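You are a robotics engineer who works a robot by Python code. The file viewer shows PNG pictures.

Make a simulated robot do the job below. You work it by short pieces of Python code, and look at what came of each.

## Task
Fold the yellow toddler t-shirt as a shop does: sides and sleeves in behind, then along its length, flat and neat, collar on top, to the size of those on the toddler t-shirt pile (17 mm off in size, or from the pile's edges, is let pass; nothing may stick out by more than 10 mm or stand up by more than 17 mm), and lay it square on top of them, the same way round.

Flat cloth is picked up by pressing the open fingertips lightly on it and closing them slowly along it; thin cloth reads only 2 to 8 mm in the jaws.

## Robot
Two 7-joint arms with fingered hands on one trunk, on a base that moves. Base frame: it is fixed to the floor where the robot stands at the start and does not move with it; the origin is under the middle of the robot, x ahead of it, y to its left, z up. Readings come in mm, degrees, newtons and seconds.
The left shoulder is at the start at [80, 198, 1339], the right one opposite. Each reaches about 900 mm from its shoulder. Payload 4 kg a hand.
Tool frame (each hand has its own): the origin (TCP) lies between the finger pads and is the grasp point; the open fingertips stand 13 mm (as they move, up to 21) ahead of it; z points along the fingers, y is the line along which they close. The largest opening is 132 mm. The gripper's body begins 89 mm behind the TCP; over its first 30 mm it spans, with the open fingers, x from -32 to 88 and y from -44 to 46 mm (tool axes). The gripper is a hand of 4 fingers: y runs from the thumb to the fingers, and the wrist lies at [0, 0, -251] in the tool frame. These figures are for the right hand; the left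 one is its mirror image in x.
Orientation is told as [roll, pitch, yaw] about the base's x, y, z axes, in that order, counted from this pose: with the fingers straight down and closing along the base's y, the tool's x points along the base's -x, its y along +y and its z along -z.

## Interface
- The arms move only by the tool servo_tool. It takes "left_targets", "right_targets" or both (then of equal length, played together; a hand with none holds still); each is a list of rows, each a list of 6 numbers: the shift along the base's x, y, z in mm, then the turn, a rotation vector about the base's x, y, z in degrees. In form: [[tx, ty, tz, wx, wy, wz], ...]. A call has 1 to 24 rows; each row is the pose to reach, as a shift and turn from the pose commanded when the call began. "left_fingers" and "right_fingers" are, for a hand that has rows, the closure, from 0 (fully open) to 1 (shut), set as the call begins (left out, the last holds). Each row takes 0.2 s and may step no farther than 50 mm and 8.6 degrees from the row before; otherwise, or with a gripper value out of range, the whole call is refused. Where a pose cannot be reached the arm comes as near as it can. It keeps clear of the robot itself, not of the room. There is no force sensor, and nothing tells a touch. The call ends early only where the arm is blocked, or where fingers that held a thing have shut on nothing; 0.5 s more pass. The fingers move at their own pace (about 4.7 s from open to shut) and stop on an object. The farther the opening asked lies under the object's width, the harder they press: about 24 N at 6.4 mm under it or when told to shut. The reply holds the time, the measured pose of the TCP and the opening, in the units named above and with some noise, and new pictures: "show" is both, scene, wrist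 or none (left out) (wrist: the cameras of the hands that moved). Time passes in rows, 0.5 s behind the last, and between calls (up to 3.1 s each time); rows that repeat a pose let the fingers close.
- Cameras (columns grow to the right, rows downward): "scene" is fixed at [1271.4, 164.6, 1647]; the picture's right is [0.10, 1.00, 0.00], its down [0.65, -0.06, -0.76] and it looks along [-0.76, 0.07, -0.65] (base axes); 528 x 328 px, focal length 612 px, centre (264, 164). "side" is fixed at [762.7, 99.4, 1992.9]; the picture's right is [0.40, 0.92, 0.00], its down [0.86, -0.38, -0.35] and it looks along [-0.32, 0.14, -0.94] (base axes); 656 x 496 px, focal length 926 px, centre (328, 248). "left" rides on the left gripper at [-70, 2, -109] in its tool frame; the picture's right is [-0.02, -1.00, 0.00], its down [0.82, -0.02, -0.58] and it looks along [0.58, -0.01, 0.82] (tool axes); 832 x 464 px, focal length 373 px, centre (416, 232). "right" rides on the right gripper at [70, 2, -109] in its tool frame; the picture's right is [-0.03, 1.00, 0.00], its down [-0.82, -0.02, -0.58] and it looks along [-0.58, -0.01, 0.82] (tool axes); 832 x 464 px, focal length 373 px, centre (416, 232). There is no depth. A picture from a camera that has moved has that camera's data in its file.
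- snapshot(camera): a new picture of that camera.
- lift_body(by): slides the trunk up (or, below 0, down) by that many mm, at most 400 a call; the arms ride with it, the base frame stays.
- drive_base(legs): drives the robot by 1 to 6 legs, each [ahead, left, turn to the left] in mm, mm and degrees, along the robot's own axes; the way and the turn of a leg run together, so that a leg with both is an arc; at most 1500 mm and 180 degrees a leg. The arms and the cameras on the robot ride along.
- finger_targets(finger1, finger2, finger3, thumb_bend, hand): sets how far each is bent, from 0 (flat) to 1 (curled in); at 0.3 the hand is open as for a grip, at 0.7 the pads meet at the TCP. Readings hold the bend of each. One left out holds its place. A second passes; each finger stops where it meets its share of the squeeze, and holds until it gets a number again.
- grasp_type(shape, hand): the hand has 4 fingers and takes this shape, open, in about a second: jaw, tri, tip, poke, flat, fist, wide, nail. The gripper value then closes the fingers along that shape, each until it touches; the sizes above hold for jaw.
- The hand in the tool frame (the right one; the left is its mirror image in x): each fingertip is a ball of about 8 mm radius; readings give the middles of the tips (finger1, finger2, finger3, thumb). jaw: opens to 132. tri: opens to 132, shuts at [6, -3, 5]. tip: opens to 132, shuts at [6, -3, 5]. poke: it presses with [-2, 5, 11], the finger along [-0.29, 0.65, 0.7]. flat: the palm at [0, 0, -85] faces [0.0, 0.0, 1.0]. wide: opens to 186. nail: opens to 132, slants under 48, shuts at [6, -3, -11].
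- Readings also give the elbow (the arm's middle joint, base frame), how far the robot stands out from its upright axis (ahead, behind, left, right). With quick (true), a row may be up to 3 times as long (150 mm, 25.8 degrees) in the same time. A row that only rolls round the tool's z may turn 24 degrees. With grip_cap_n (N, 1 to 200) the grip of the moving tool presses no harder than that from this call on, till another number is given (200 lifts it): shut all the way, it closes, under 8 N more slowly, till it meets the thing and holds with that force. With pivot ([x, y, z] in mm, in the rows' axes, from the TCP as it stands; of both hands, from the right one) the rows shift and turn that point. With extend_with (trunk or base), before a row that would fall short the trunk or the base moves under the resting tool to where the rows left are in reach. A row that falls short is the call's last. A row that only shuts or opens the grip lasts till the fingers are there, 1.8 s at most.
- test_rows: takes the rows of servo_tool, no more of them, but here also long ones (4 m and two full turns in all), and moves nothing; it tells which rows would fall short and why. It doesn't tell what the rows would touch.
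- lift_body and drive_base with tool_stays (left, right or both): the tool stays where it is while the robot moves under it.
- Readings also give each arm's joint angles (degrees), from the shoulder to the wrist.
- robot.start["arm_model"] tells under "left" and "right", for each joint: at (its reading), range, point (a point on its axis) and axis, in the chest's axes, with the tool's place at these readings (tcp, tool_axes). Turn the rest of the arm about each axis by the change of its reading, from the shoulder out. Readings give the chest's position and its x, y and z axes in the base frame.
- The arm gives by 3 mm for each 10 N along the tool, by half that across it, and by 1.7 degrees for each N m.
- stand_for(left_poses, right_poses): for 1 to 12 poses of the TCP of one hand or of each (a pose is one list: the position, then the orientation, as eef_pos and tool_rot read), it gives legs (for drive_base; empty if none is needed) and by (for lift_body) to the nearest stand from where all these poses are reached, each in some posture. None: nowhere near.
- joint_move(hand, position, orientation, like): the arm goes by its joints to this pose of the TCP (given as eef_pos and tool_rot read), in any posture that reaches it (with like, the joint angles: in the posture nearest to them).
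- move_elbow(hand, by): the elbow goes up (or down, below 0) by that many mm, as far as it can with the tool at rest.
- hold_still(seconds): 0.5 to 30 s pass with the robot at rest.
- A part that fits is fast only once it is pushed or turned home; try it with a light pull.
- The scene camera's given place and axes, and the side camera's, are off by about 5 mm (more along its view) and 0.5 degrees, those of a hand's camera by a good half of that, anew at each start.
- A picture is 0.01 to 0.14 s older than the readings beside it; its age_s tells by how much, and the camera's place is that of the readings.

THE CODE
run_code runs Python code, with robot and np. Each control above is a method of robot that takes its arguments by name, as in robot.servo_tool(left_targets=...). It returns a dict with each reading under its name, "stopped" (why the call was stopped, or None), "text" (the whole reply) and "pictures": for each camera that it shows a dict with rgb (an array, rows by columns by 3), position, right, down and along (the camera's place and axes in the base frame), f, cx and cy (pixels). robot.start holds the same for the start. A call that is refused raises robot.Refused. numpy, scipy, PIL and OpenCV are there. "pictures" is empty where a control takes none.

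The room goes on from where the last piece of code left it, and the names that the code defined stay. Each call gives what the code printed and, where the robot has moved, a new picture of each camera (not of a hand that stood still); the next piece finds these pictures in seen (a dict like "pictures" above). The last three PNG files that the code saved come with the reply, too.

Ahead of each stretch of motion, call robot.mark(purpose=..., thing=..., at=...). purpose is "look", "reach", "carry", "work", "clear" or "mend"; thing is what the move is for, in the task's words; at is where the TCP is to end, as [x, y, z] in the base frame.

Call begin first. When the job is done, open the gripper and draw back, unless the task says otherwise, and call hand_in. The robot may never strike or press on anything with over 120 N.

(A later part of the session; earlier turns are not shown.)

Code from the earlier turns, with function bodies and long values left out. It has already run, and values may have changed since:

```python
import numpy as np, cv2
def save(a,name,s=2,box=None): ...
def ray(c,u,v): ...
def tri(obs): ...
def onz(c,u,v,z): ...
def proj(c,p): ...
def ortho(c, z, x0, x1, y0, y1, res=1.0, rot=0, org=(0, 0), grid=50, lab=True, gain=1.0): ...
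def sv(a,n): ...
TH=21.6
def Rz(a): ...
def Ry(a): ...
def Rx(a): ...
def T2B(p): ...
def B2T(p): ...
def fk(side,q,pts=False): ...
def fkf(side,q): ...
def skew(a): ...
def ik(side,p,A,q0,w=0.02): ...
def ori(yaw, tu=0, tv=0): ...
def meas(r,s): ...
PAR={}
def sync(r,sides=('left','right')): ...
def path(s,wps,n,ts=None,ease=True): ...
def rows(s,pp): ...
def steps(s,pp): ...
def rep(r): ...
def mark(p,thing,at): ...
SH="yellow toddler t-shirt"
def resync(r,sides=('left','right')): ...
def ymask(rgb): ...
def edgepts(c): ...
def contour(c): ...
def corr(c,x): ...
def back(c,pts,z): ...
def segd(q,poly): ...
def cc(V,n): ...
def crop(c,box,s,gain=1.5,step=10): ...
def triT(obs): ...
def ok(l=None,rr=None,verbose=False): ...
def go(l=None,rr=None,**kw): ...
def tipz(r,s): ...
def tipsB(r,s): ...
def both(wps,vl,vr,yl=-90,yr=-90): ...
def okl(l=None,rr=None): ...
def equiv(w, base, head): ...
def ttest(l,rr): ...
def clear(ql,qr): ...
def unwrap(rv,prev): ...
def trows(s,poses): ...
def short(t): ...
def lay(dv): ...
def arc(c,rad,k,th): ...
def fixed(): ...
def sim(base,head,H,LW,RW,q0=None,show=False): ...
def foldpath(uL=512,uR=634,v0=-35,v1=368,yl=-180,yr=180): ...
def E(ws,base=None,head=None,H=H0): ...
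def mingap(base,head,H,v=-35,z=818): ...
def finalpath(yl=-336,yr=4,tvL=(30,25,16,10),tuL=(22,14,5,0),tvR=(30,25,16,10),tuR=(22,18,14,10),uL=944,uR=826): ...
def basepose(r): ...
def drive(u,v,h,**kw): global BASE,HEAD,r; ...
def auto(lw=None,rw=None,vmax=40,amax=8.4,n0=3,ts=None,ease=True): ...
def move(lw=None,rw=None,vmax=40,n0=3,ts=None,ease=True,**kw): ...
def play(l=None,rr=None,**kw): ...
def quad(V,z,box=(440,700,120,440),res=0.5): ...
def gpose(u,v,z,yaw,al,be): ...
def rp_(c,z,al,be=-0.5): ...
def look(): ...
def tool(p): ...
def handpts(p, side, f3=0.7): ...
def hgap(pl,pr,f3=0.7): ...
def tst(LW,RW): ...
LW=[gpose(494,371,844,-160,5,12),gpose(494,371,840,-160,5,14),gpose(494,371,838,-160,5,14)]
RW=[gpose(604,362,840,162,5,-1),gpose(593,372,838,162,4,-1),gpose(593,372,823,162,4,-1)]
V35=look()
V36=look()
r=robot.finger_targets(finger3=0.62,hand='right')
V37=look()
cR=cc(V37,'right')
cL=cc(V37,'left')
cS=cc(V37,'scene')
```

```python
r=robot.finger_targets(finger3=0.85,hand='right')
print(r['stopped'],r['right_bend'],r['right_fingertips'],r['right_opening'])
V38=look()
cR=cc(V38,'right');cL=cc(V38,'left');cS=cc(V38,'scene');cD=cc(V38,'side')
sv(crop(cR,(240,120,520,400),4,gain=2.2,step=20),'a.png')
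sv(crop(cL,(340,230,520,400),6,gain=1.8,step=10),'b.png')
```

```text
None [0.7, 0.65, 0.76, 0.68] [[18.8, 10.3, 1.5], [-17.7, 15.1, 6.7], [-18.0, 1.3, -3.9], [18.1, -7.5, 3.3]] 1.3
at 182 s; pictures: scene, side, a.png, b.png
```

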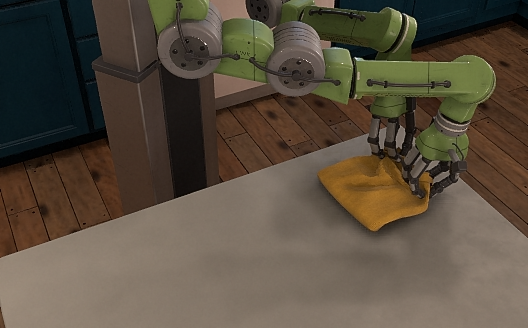

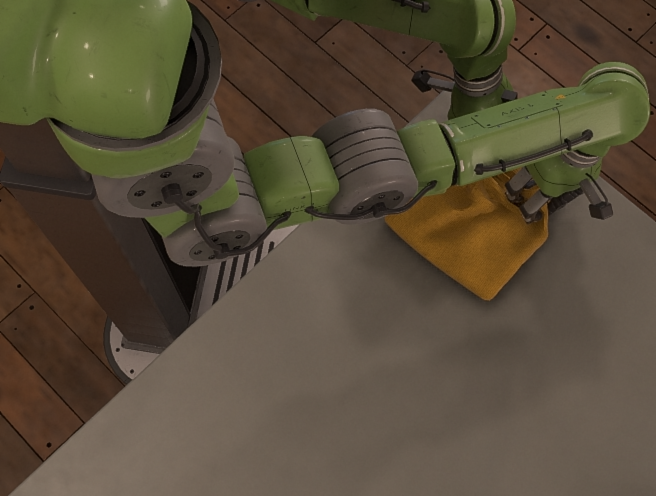

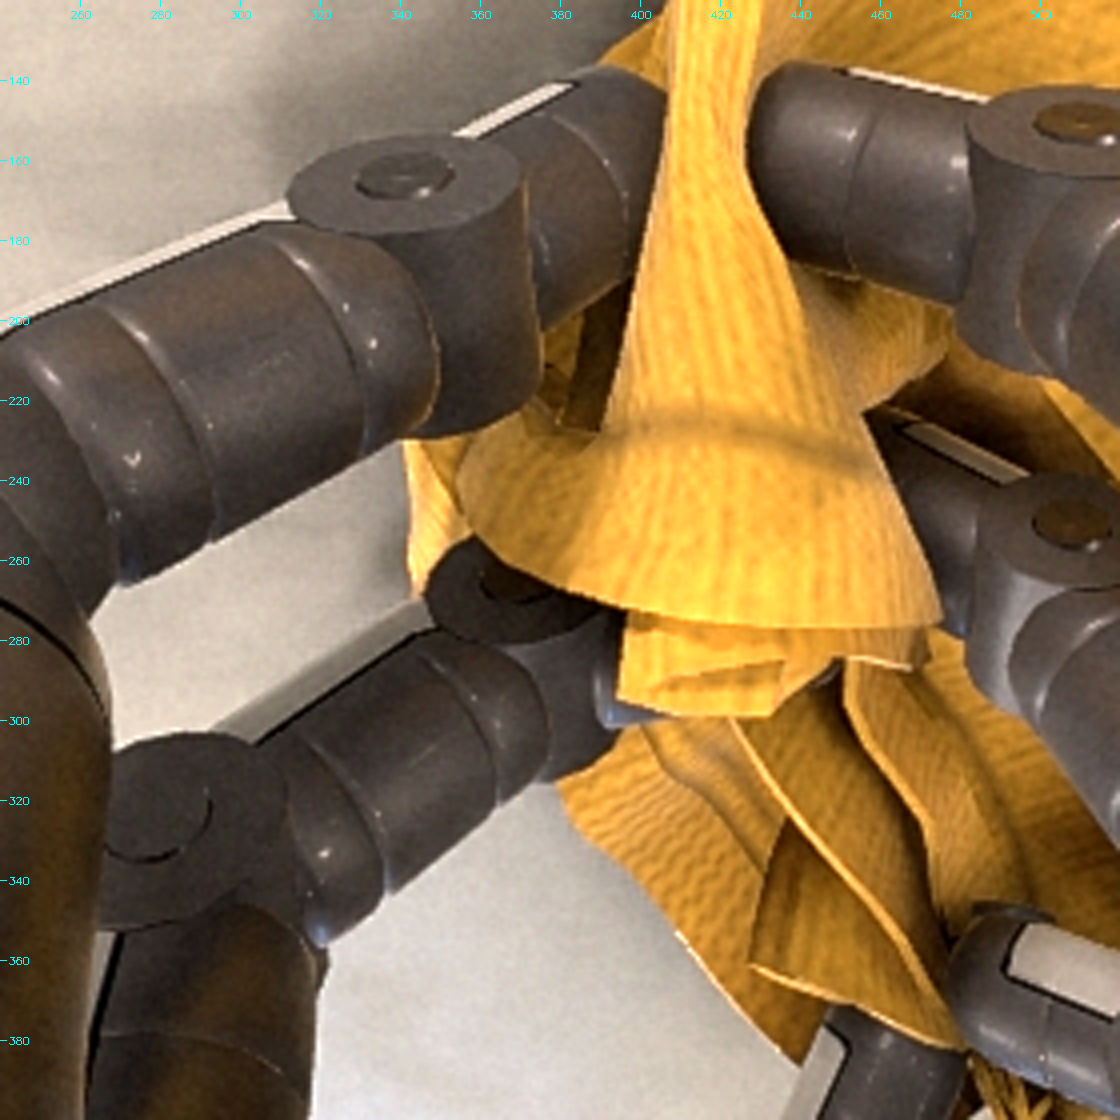

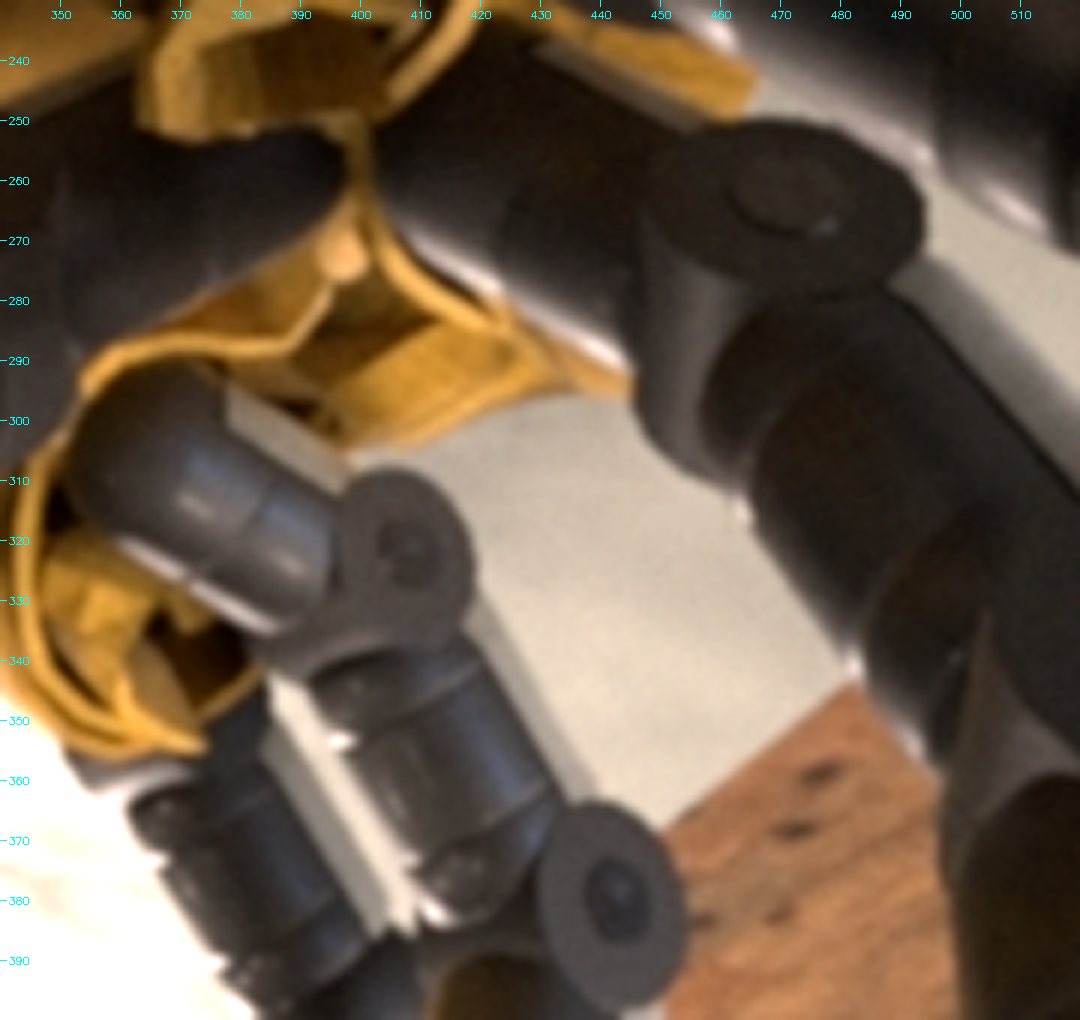

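```python
for be in (-1,-5,4):
    p=gpose(592,363,820,174,8.5,be);o,R=tool(p)
    print(be,[np.round(o+R@t-[0,0,8],1) for t in ([18,9,2.5],[-18,9,4.6],[-18,-60,5.5],[18,-7.5,3.3])],np.round(o+R@[0,0,-251]),hgap(PAR['left'],p,0.3)[0])
print(tst([gpose(494,371,838,-160,5,18)]*2,[PAR['right'],gpose(592,363,820,174,20,-4)]))
```

```text
-1 [array([608.9, 351.8, 810.5]), array([573. , 355.4, 809.1]), array([580.2, 423.2, 798. ]), array([610.6, 368. , 807.3])] [ 600.  399. 1068.] 28.5
-5 [array([608.6, 351.7, 809.3]), array([572.8, 355.6, 810.3]), array([579.9, 423.4, 799.3]), array([610.3, 367.8, 806.1])] [ 618.  397. 1067.] 31.6
4 [array([609.1, 352.1, 812.1]), array([573.4, 355.2, 807.5]), array([580.7, 422.9, 796.5]), array([610.8, 368.2, 808.9])] [ 578.  402. 1068.] 24.6
(True, 'every row is in reach')
at 182 s; pictures: scene, side
```

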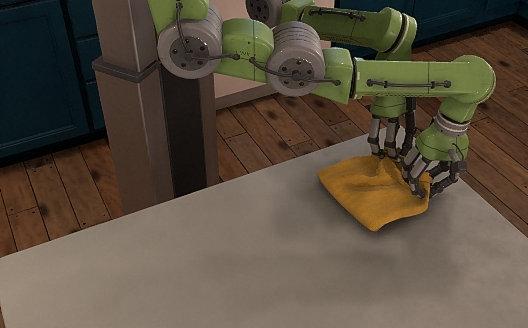

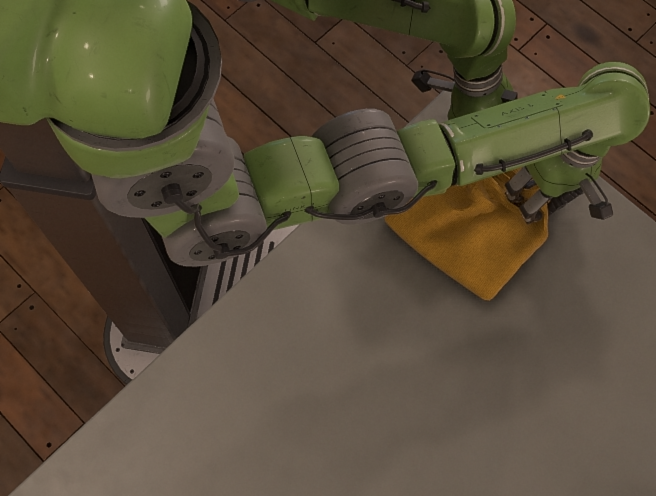

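```python
mark('mend',SH,[593,372,842])
move([gpose(494,371,846,-160,5,17)],[gpose(593,372,842,162,8.5,-1)],n0=3)
V39=look()
cR=cc(V39,'right');cL=cc(V39,'left');cS=cc(V39,'scene');cD=cc(V39,'side')
sv(crop(cS,(390,140,470,220),12,gain=1.3,step=10),'c.png')
sv(crop(cR,(240,80,520,400),4,gain=2.2,step=20),'a.png')
sv(crop(cL,(320,230,520,430),5,gain=1.8,step=10),'b.png')
```

```text
rows 3
t 182.8 stopped None chest z 1323.8
left [493.4 370.8 846.2] err [-0.6 -0.2  0.2] aerr [-0.2  0.  -0.1] open 0.0 q [ -16.  -40.   52.   93.   39. -107.  -55.]
   tips y [17.4 11.5 -4.8 -1.4] z [4.7 6.7 6.1 4.5] lowest [829.9 838.  837.3 828.4] bend [0.65, 0.68, 0.71, 0.7]
right [592.3 371.7 841.8] err [-0.7 -0.3 -0.2] aerr [ 0.2 -0.   0.1] open 1.3 q [-29.   7.  60.  24. 137. 123. -50.]
   tips y [ 8.4 15.1 11.  -7.5] z [  2.1   6.7 -15.6   3.3] lowest [832.6 829.7 851.1 829.1] bend [0.7, 0.65, 0.83, 0.68]
at 183 s; pictures: scene, right, left, side, c.png, a.png, b.png
```

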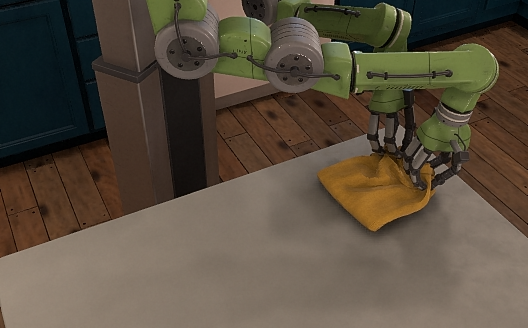

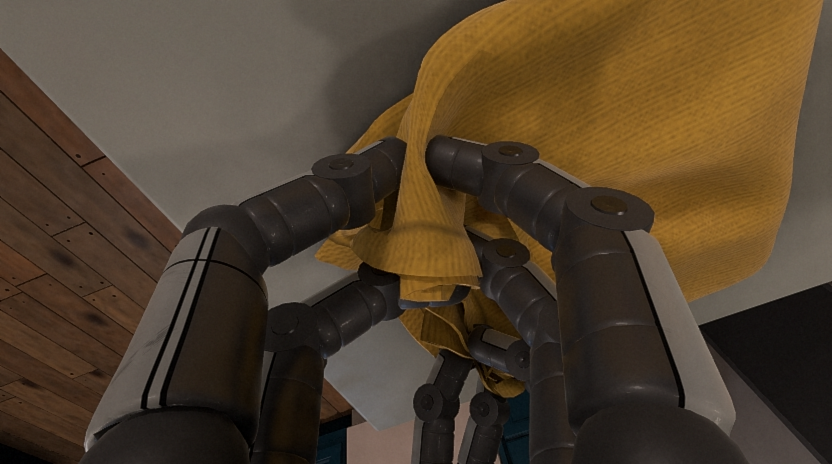

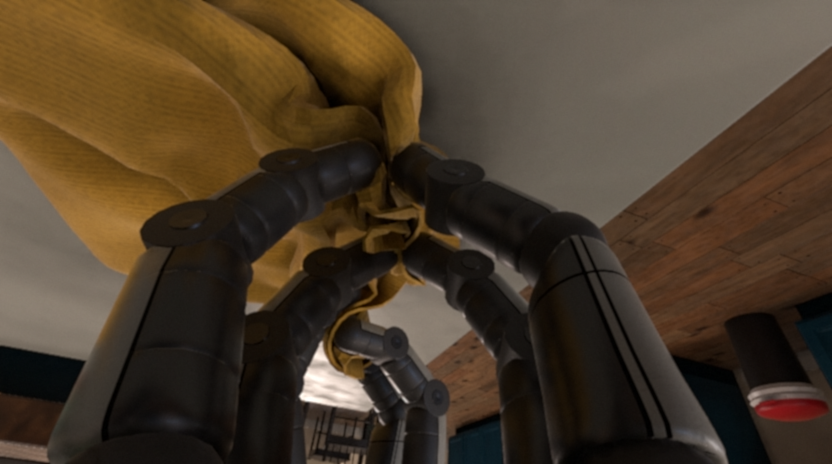

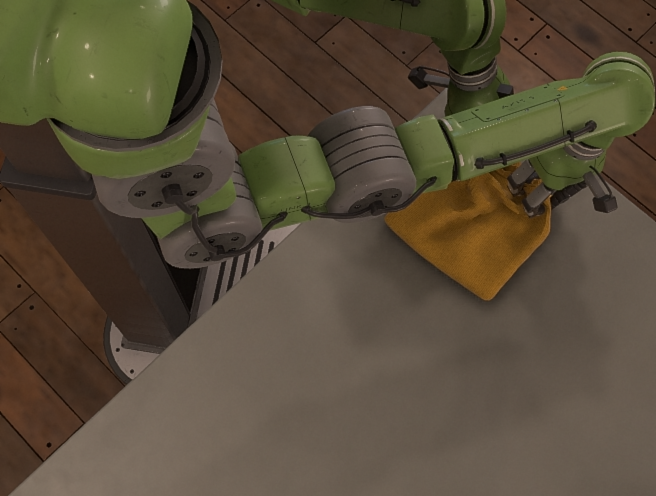

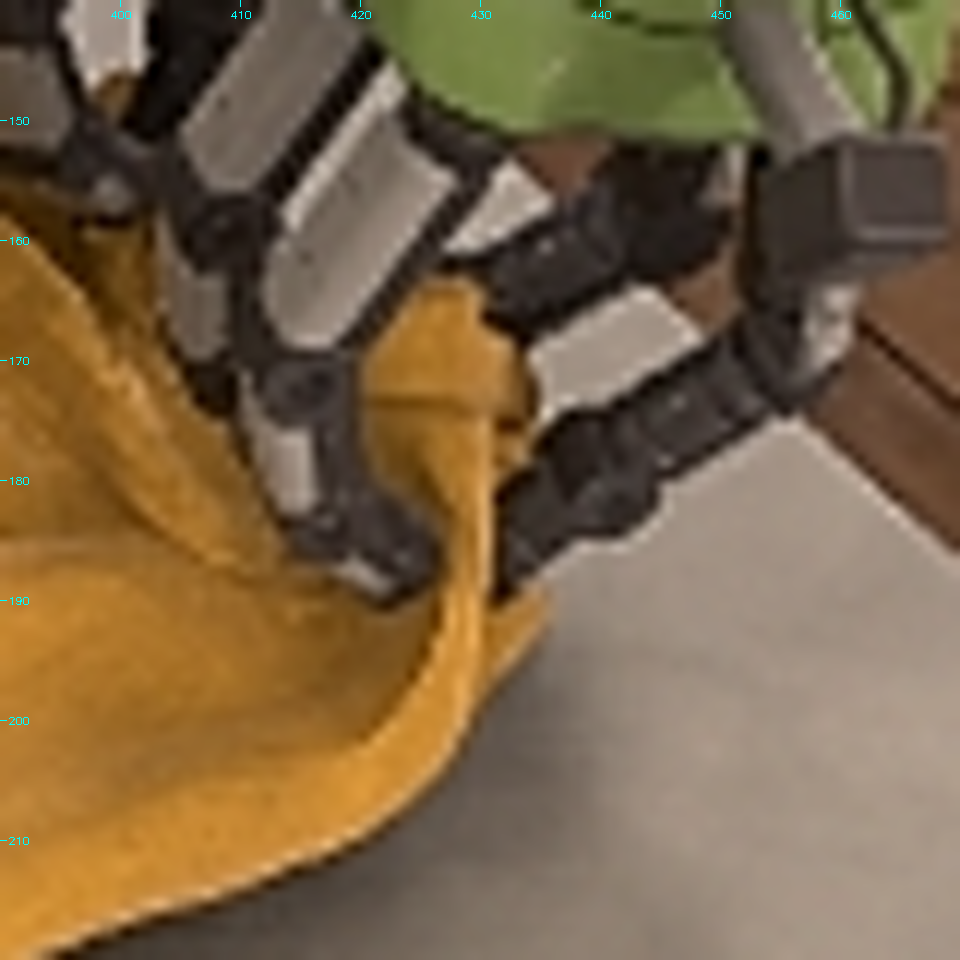

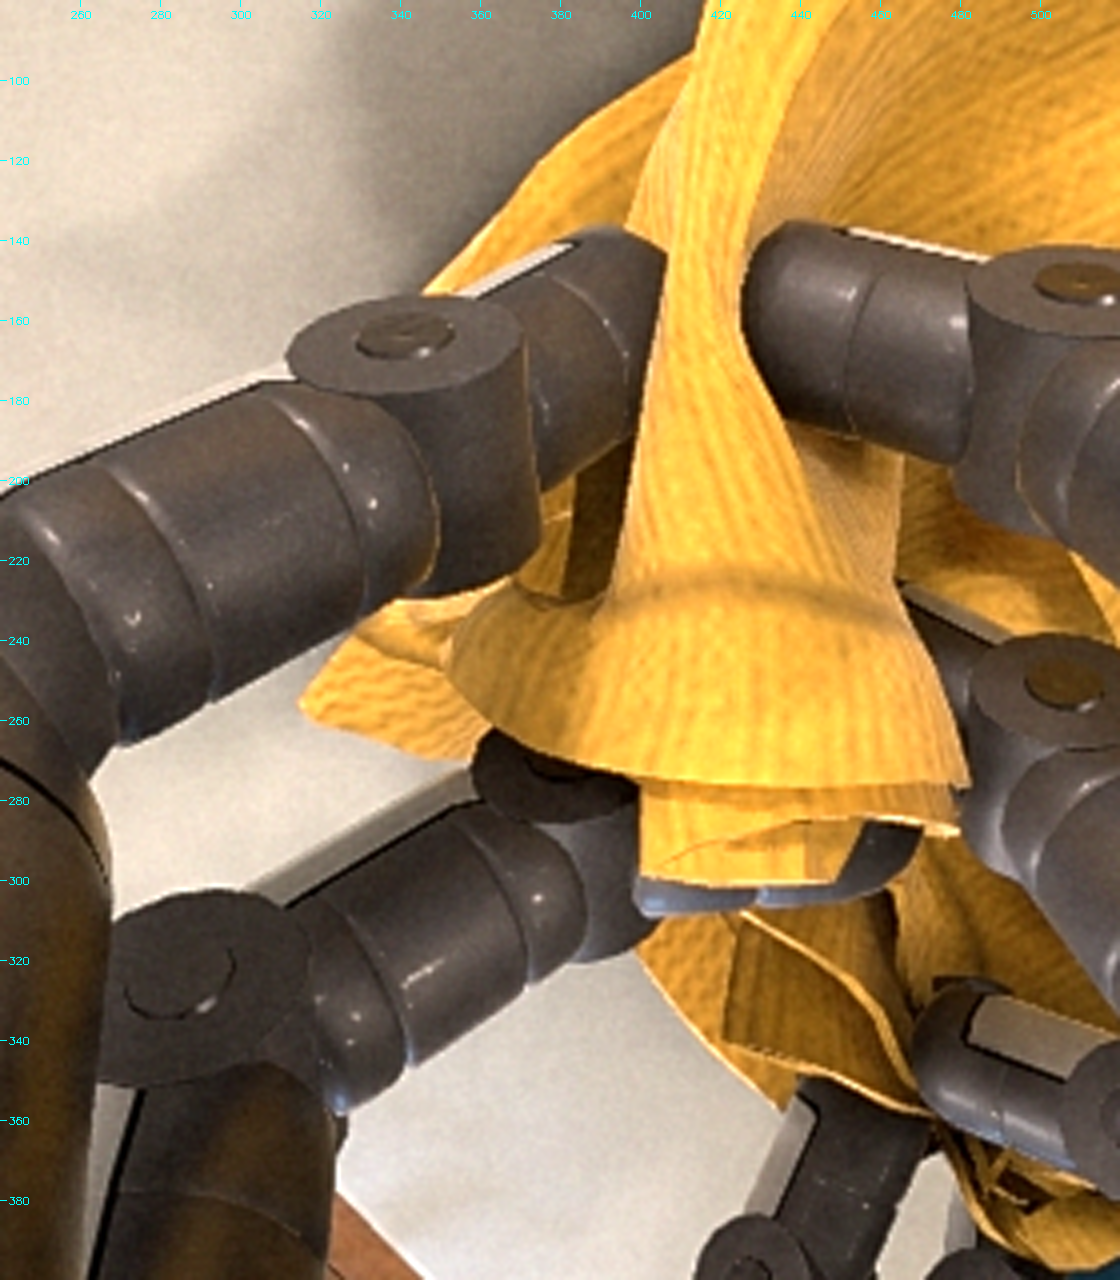

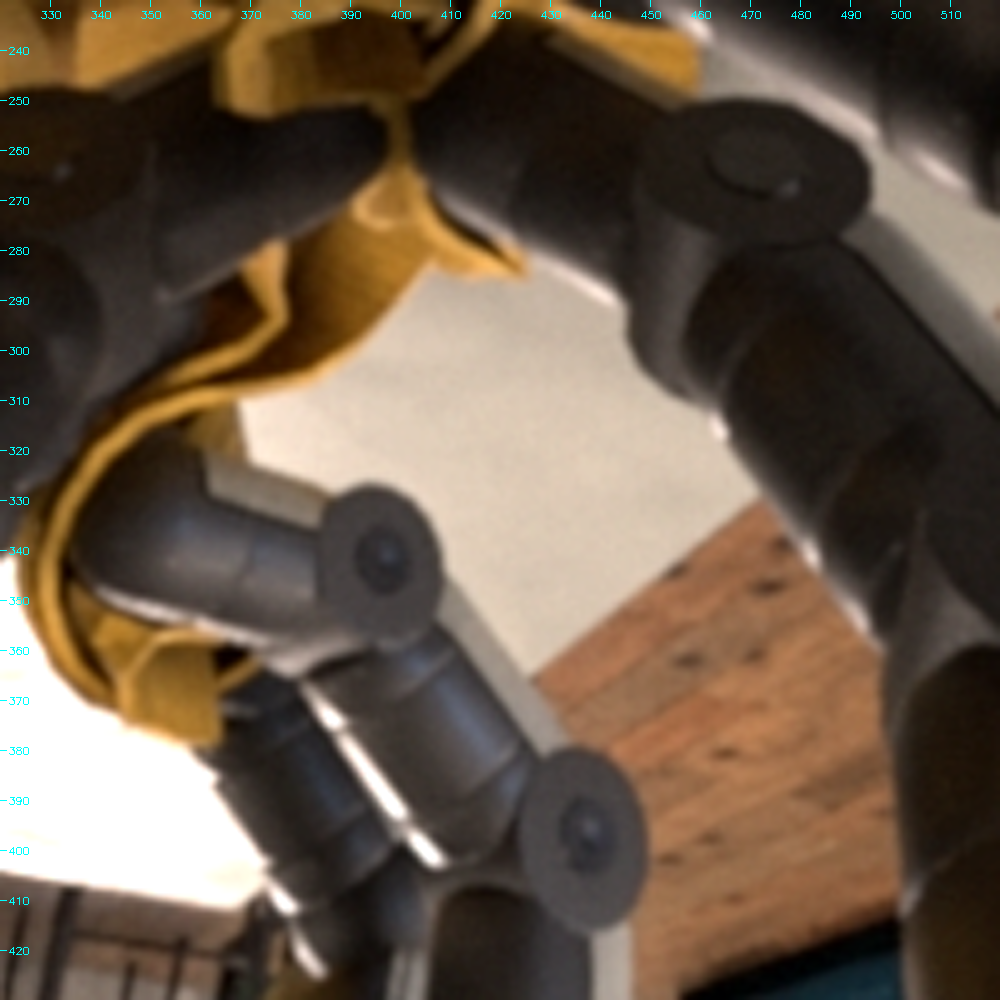

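```python
mark('mend',SH,[592,363,828])
r=robot.finger_targets(finger3=0.31,hand='right')
move([gpose(494,371,846,-160,5,18),gpose(494,371,842,-160,5,18)],[gpose(592,365,842,170,6,-1),gpose(592,363,828,174,5,-1)],n0=6)
print('tips R',[np.round(B2T(p),1) for p in tipsB(r,'right')])
V40=look()
cR=cc(V40,'right');cL=cc(V40,'left');cS=cc(V40,'scene');cD=cc(V40,'side')
sv(crop(cR,(200,80,520,400),4,gain=2.2,step=20),'a.png')
sv(crop(cL,(320,230,520,430),5,gain=1.8,step=10),'b.png')
sv(ortho(cR,806,480,680,280,460,res=0.2,rot=TH,grid=10,gain=2.0),'c.png')
```

```text
rows 6
t 185.9 stopped None chest z 1323.8
left [493.6 370.7 841.9] err [-0.4 -0.3 -0.1] aerr [ 0.1  0.1 -0.1] open 0.0 q [ -17.  -40.   51.   94.   37. -105.  -56.]
   tips y [17.4 11.5 -4.8 -1.4] z [4.7 6.7 6.1 4.5] lowest [825.2 834.  833.4 823.9] bend [0.65, 0.68, 0.71, 0.7]
right [591.9 363.5 828.7] err [-0.1  0.5  0.7] aerr [ 0.1 -0.3  0. ] open 1.3 q [-29.  -0.  63.  28. 140. 118. -59.]
   tips y [  8.4   9.7 -70.2  -7.5] z [2.1 5.4 5.7 3.3] lowest [819.1 816.4 809.2 816.6] bend [0.7, 0.69, 0.33, 0.68]
tips R [array([609.5, 353.1, 827.1]), array([572.4, 355.4, 824.4]), array([581.2, 434.5, 817.2]), array([610.6, 368.8, 824.6])]
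at 186 s; pictures: scene, right, left, side, a.png, b.png, c.png
```

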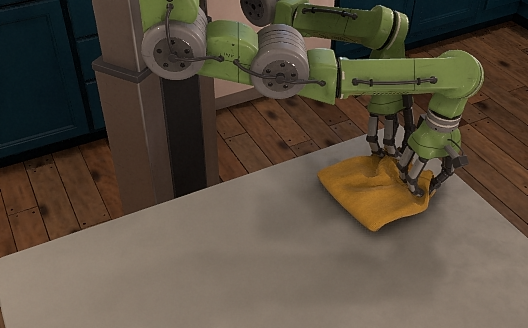

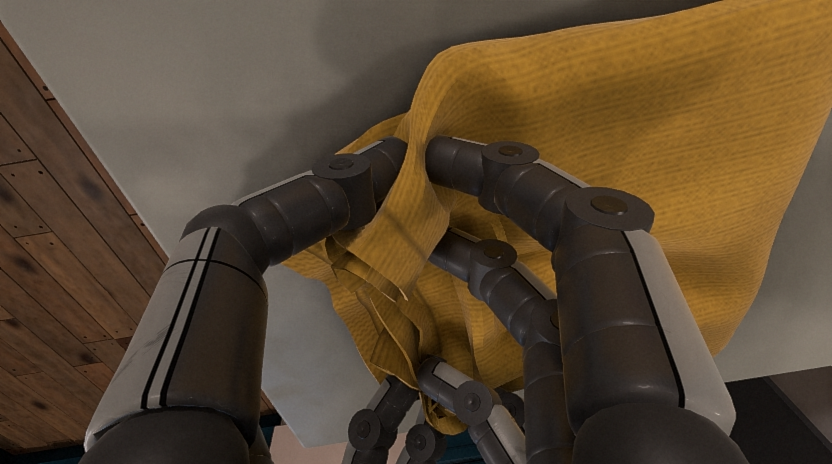

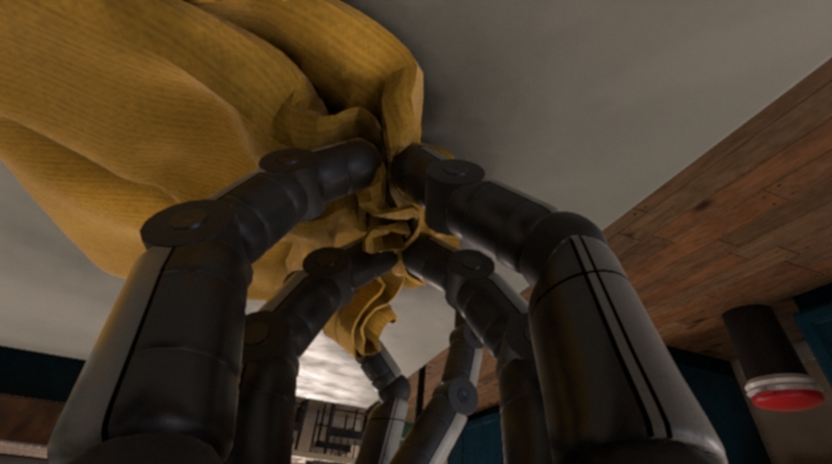

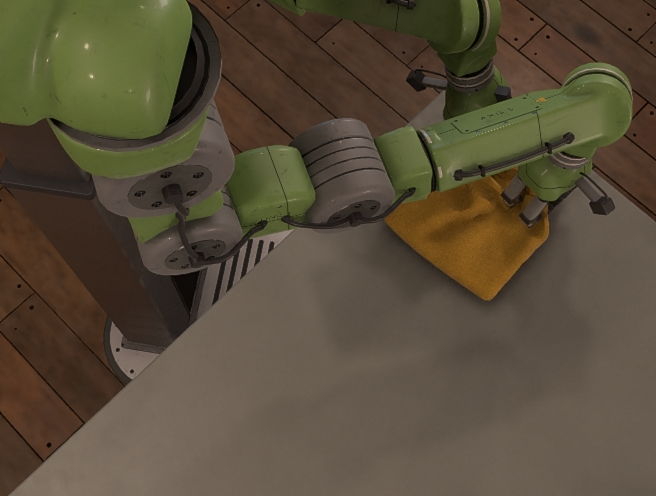

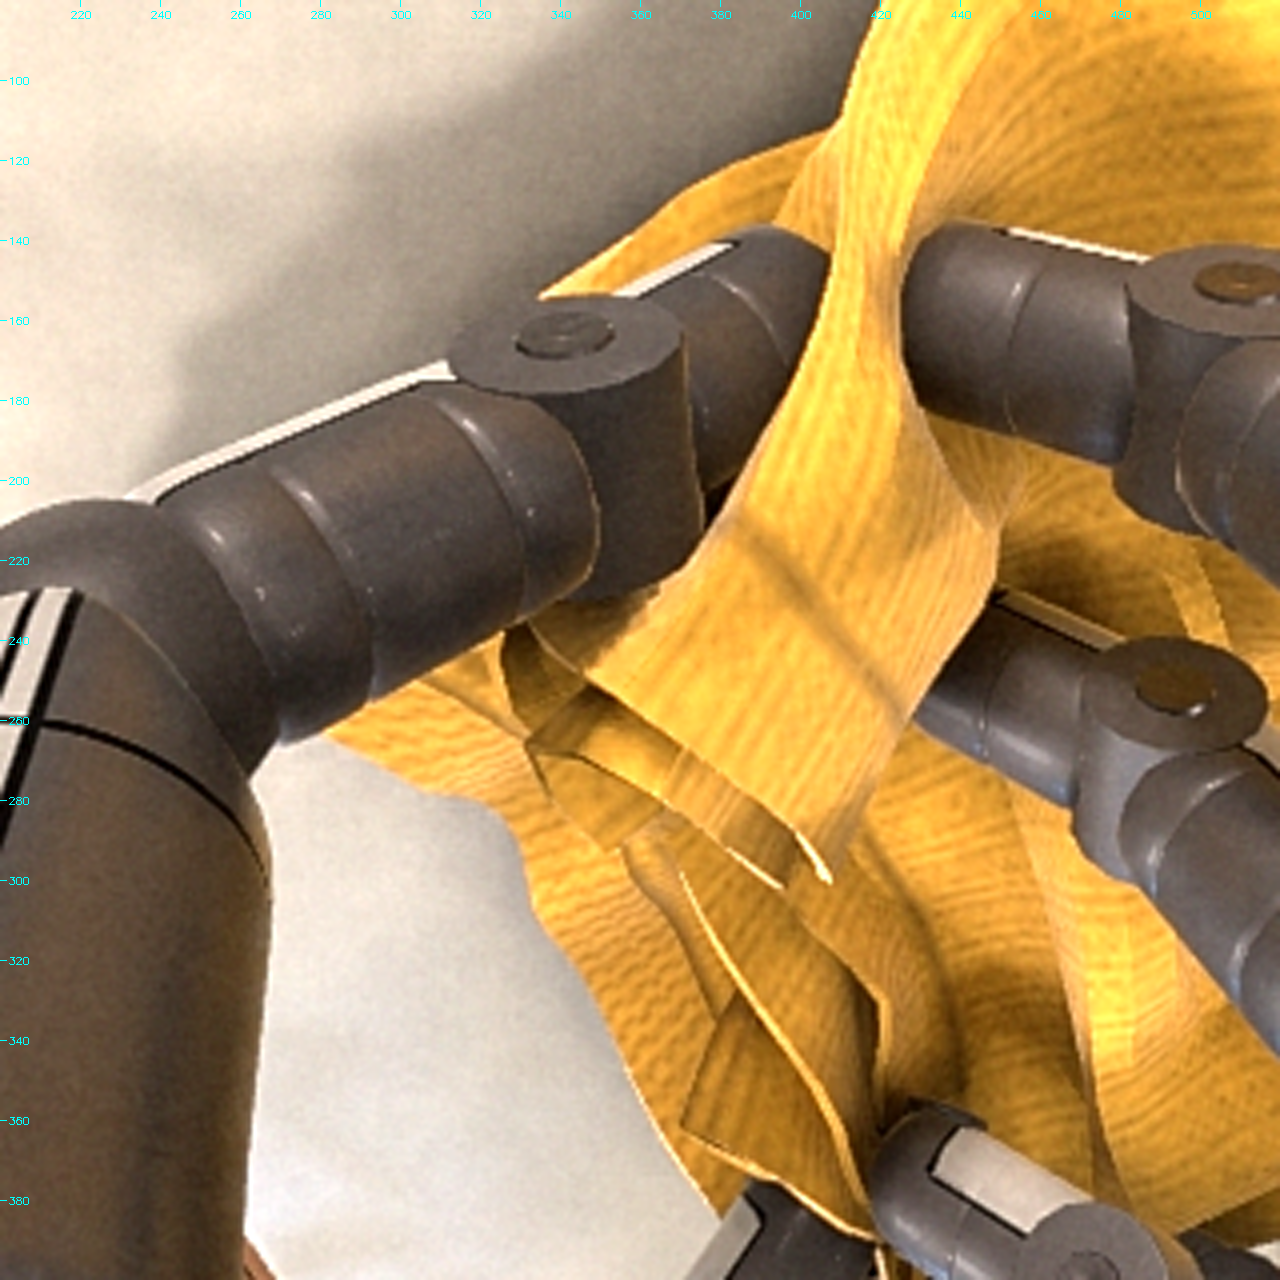

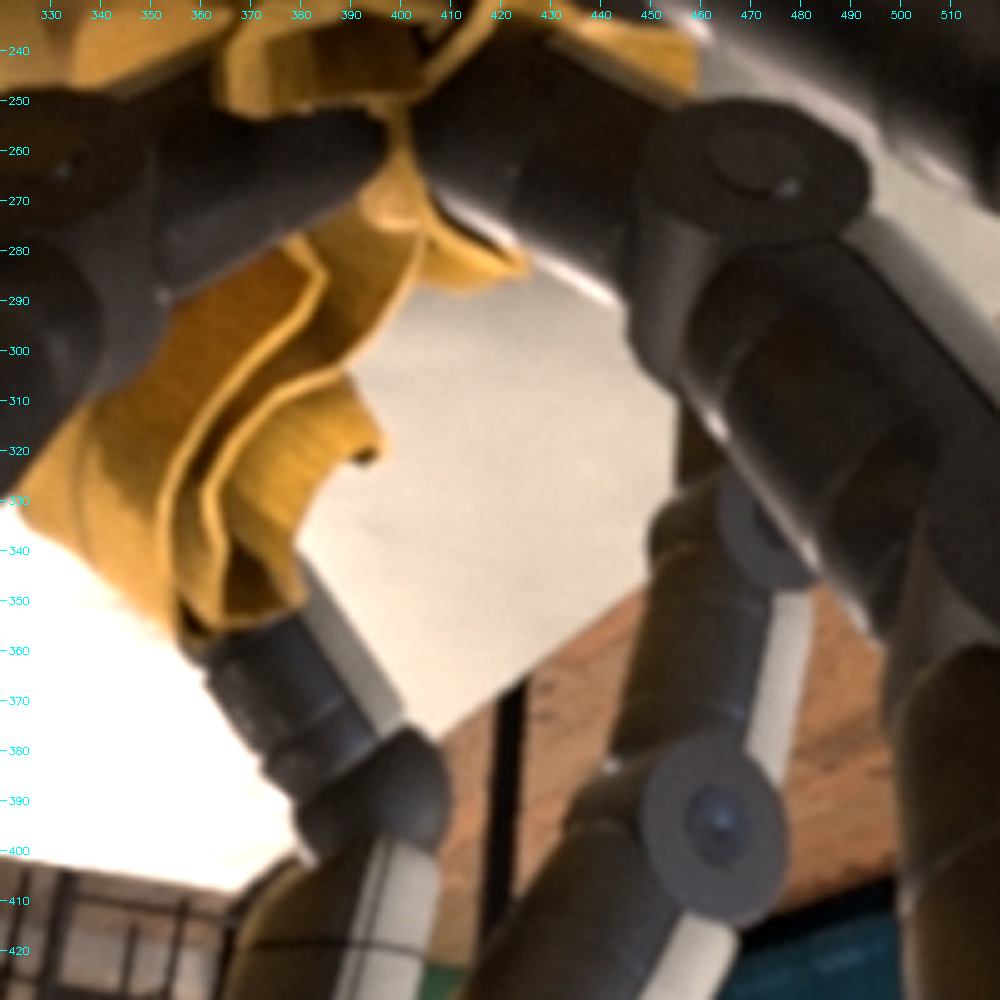

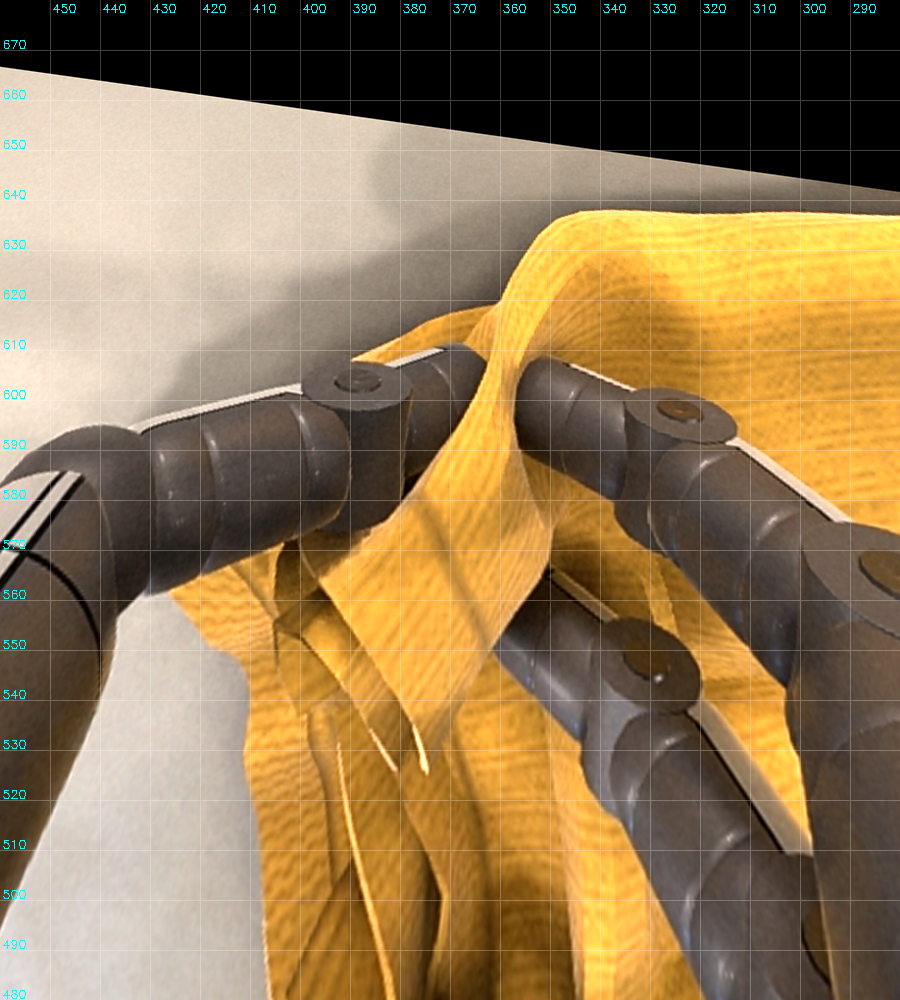

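```python
def toolpt(px,x):
    d=np.array([-0.58,-0.01,0.82])+np.array([-0.03,1,0])*(px[0]-416)/373+np.array([-0.82,-0.02,-0.58])*(px[1]-232)/373
    o=np.array([70,2,-109.]); return o+d*(x-o[0])/d[0]
print('thumb knuckle',toolpt((341,164),29),'f1 knuckle',toolpt((511,151),29))
PIN=np.array([572.4,355.4])
def pinpose(y3,z3,z2=807.9,b3=801.4,be=2,almax=13):
    f2=np.array([-18,9.5,5.2]);f3=np.array([-18,y3,z3])
    best=None
    for al in np.arange(2,almax+0.01,0.25):
        p=np.array(gpose(0,0,0,174,al,be),float);o,R=tool(p)
        e=abs(((R@f3)[2]-(R@f2)[2])-(b3-z2))
        if best is None or e<best[0]: best=(e,al,R)
    _,al,R=best; t=np.r_[PIN,z2+8]-R@f2
    return gpose(*t,174,al,be),al
mark('mend',SH,[592,363,820])
r=robot.finger_targets(finger3=0.39,hand='right')
for b in (0.47,0.54):
    f=r['right_fingertips'][2]
    p,al=pinpose(f[1],f[2]);print('al',al,np.round(p,1))
    move(None,[p],n0=2,quiet=True)
    r=robot.finger_targets(finger3=b,hand='right')
    print(r['stopped'],r['right_bend'],[np.round(B2T(p),1) for p in tipsB(r,'right')])
V41=look()
cR=cc(V41,'right');cL=cc(V41,'left');cS=cc(V41,'scene');cD=cc(V41,'side')
sv(crop(cS,(390,140,470,220),12,gain=1.3,step=10),'c.png')
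sv(crop(cR,(240,120,520,400),4,gain=2.2,step=20),'a.png')
sv(crop(cL,(320,230,520,430),5,gain=1.8,step=10),'b.png')
```

```text
thumb knuckle [ 29.  -18.  -19.6] f1 knuckle [ 29.   26.9 -14.3]
al 5.75 [591.2 363.5 820.7 174.    1.4  -5.9]
rows 2
None [0.7, 0.69, 0.47, 0.68] [array([609.1, 353.2, 821.5]), array([572.2, 355.3, 817. ]), array([578.5, 410.4, 810.9]), array([610.4, 368.8, 818.7])]
al 6.0 [591.2 363.5 820.7 174.    1.4  -6.2]
rows 2
None [0.7, 0.69, 0.54, 0.68] [array([609.1, 353.2, 821.5]), array([572.2, 355.3, 817. ]), array([577.1, 399.8, 811.6]), array([610.4, 368.8, 818.7])]
at 191 s; pictures: scene, right, side, c.png, a.png, b.png
```

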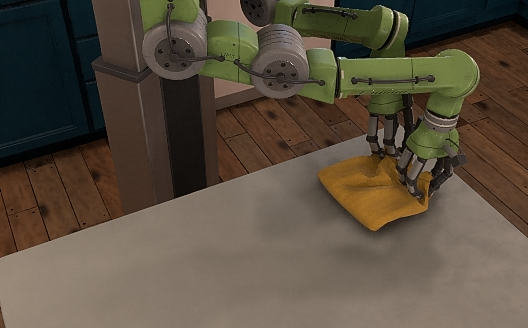

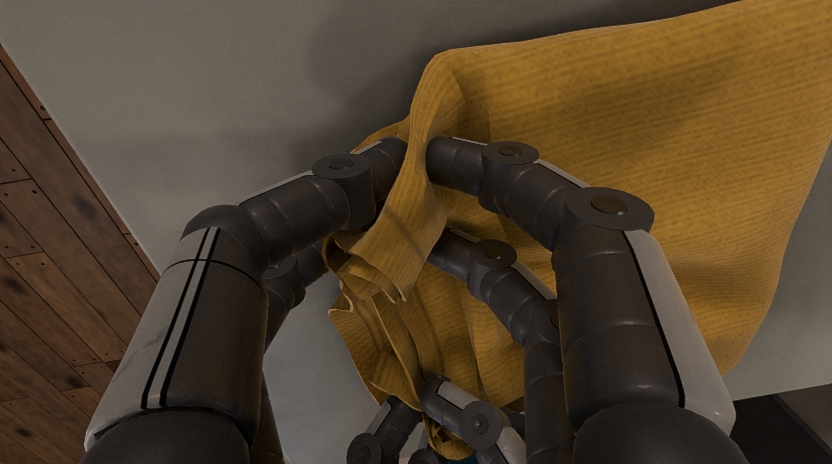

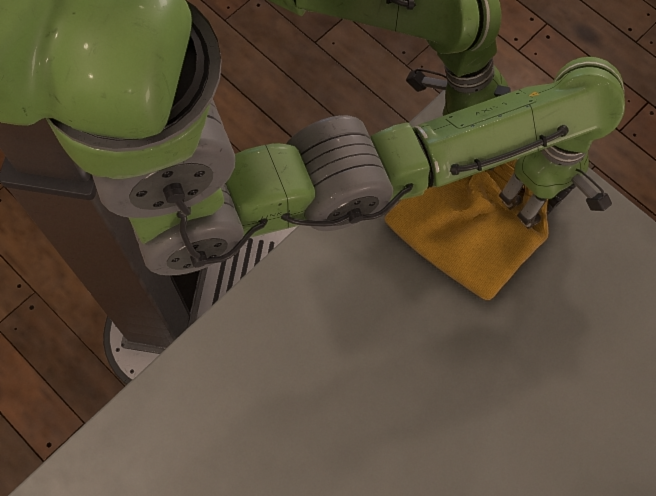

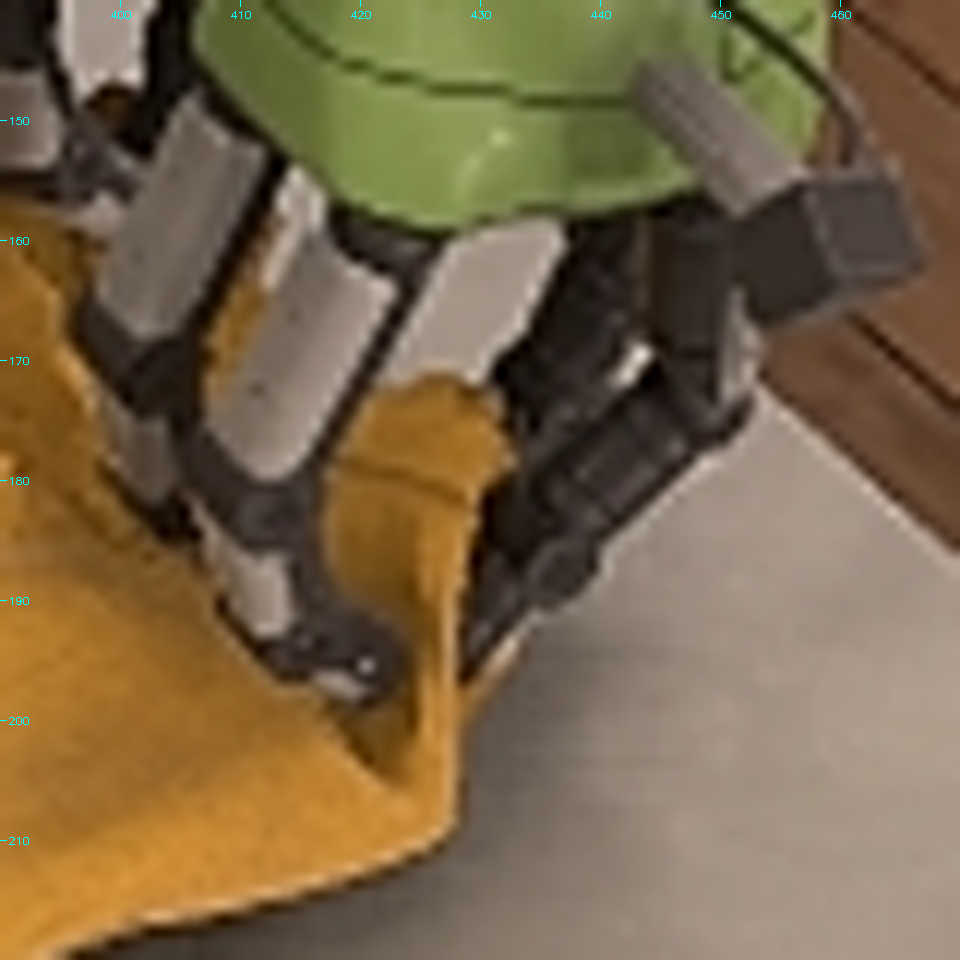

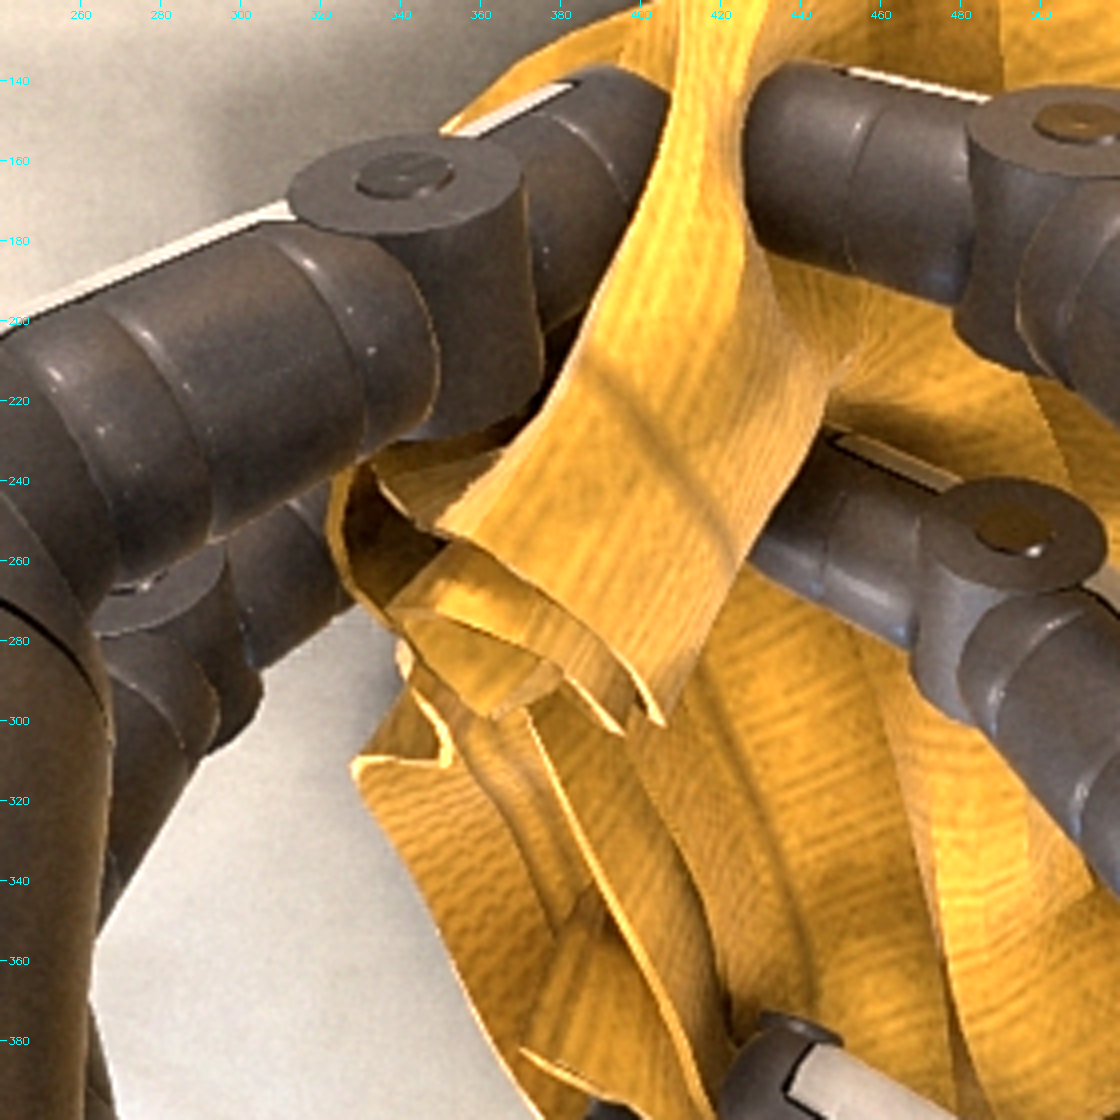

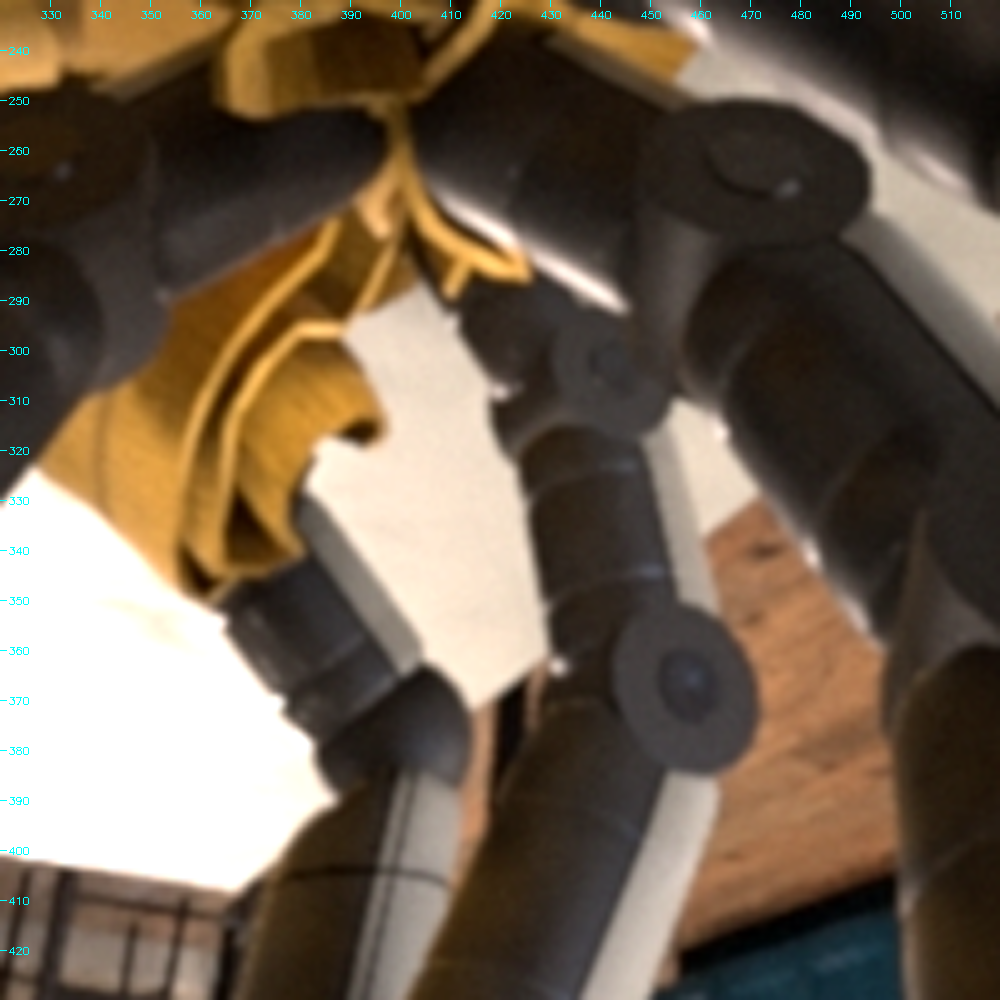

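```python
for b in (0.60,0.65):
    f=r['right_fingertips'][2]
    p,al=pinpose(f[1]+2,f[2],b3=800.4,almax=19);print('al',al,np.round(p,1))
    move(None,[p],n0=2,quiet=True)
    r=robot.finger_targets(finger3=b,hand='right')
    print(r['stopped'],r['right_bend'],r['right_fingertips'],[np.round(B2T(p),1) for p in tipsB(r,'right')])
V42=look()
cR=cc(V42,'right');cL=cc(V42,'left');cS=cc(V42,'scene');cD=cc(V42,'side')
sv(crop(cS,(390,140,470,220),12,gain=1.3,step=10),'c.png')
sv(crop(cR,(240,120,520,400),4,gain=2.2,step=20),'a.png')
sv(crop(cL,(320,180,520,380),5,gain=1.8,step=10),'b.png')
```

```text
al 8.5 [591.2 363.7 820.3 174.    1.1  -8.7]
rows 2
None [0.7, 0.69, 0.59, 0.68] [[18.6, 8.4, 2.1], [-18.5, 9.7, 5.4], [-17.6, -26.3, 5.8], [18.1, -7.5, 3.3]] [array([608.9, 353.7, 821.3]), array([572. , 355.6, 816.9]), array([576.6, 390.9, 811.3]), array([610.1, 369.2, 817.8])]
al 11.75 [591.2 363.9 819.7 174.    0.8 -11.9]
rows 2
None [0.7, 0.69, 0.64, 0.68] [[18.0, 9.7, 2.6], [-18.5, 9.7, 5.4], [-18.0, -18.4, 5.6], [18.1, -7.5, 3.3]] [array([608. , 352.5, 821.4]), array([571.8, 355.6, 817.3]), array([575.2, 382.8, 811.4]), array([609.9, 369.1, 817.2])]
at 199 s; pictures: scene, right, side, c.png, a.png, b.png
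```

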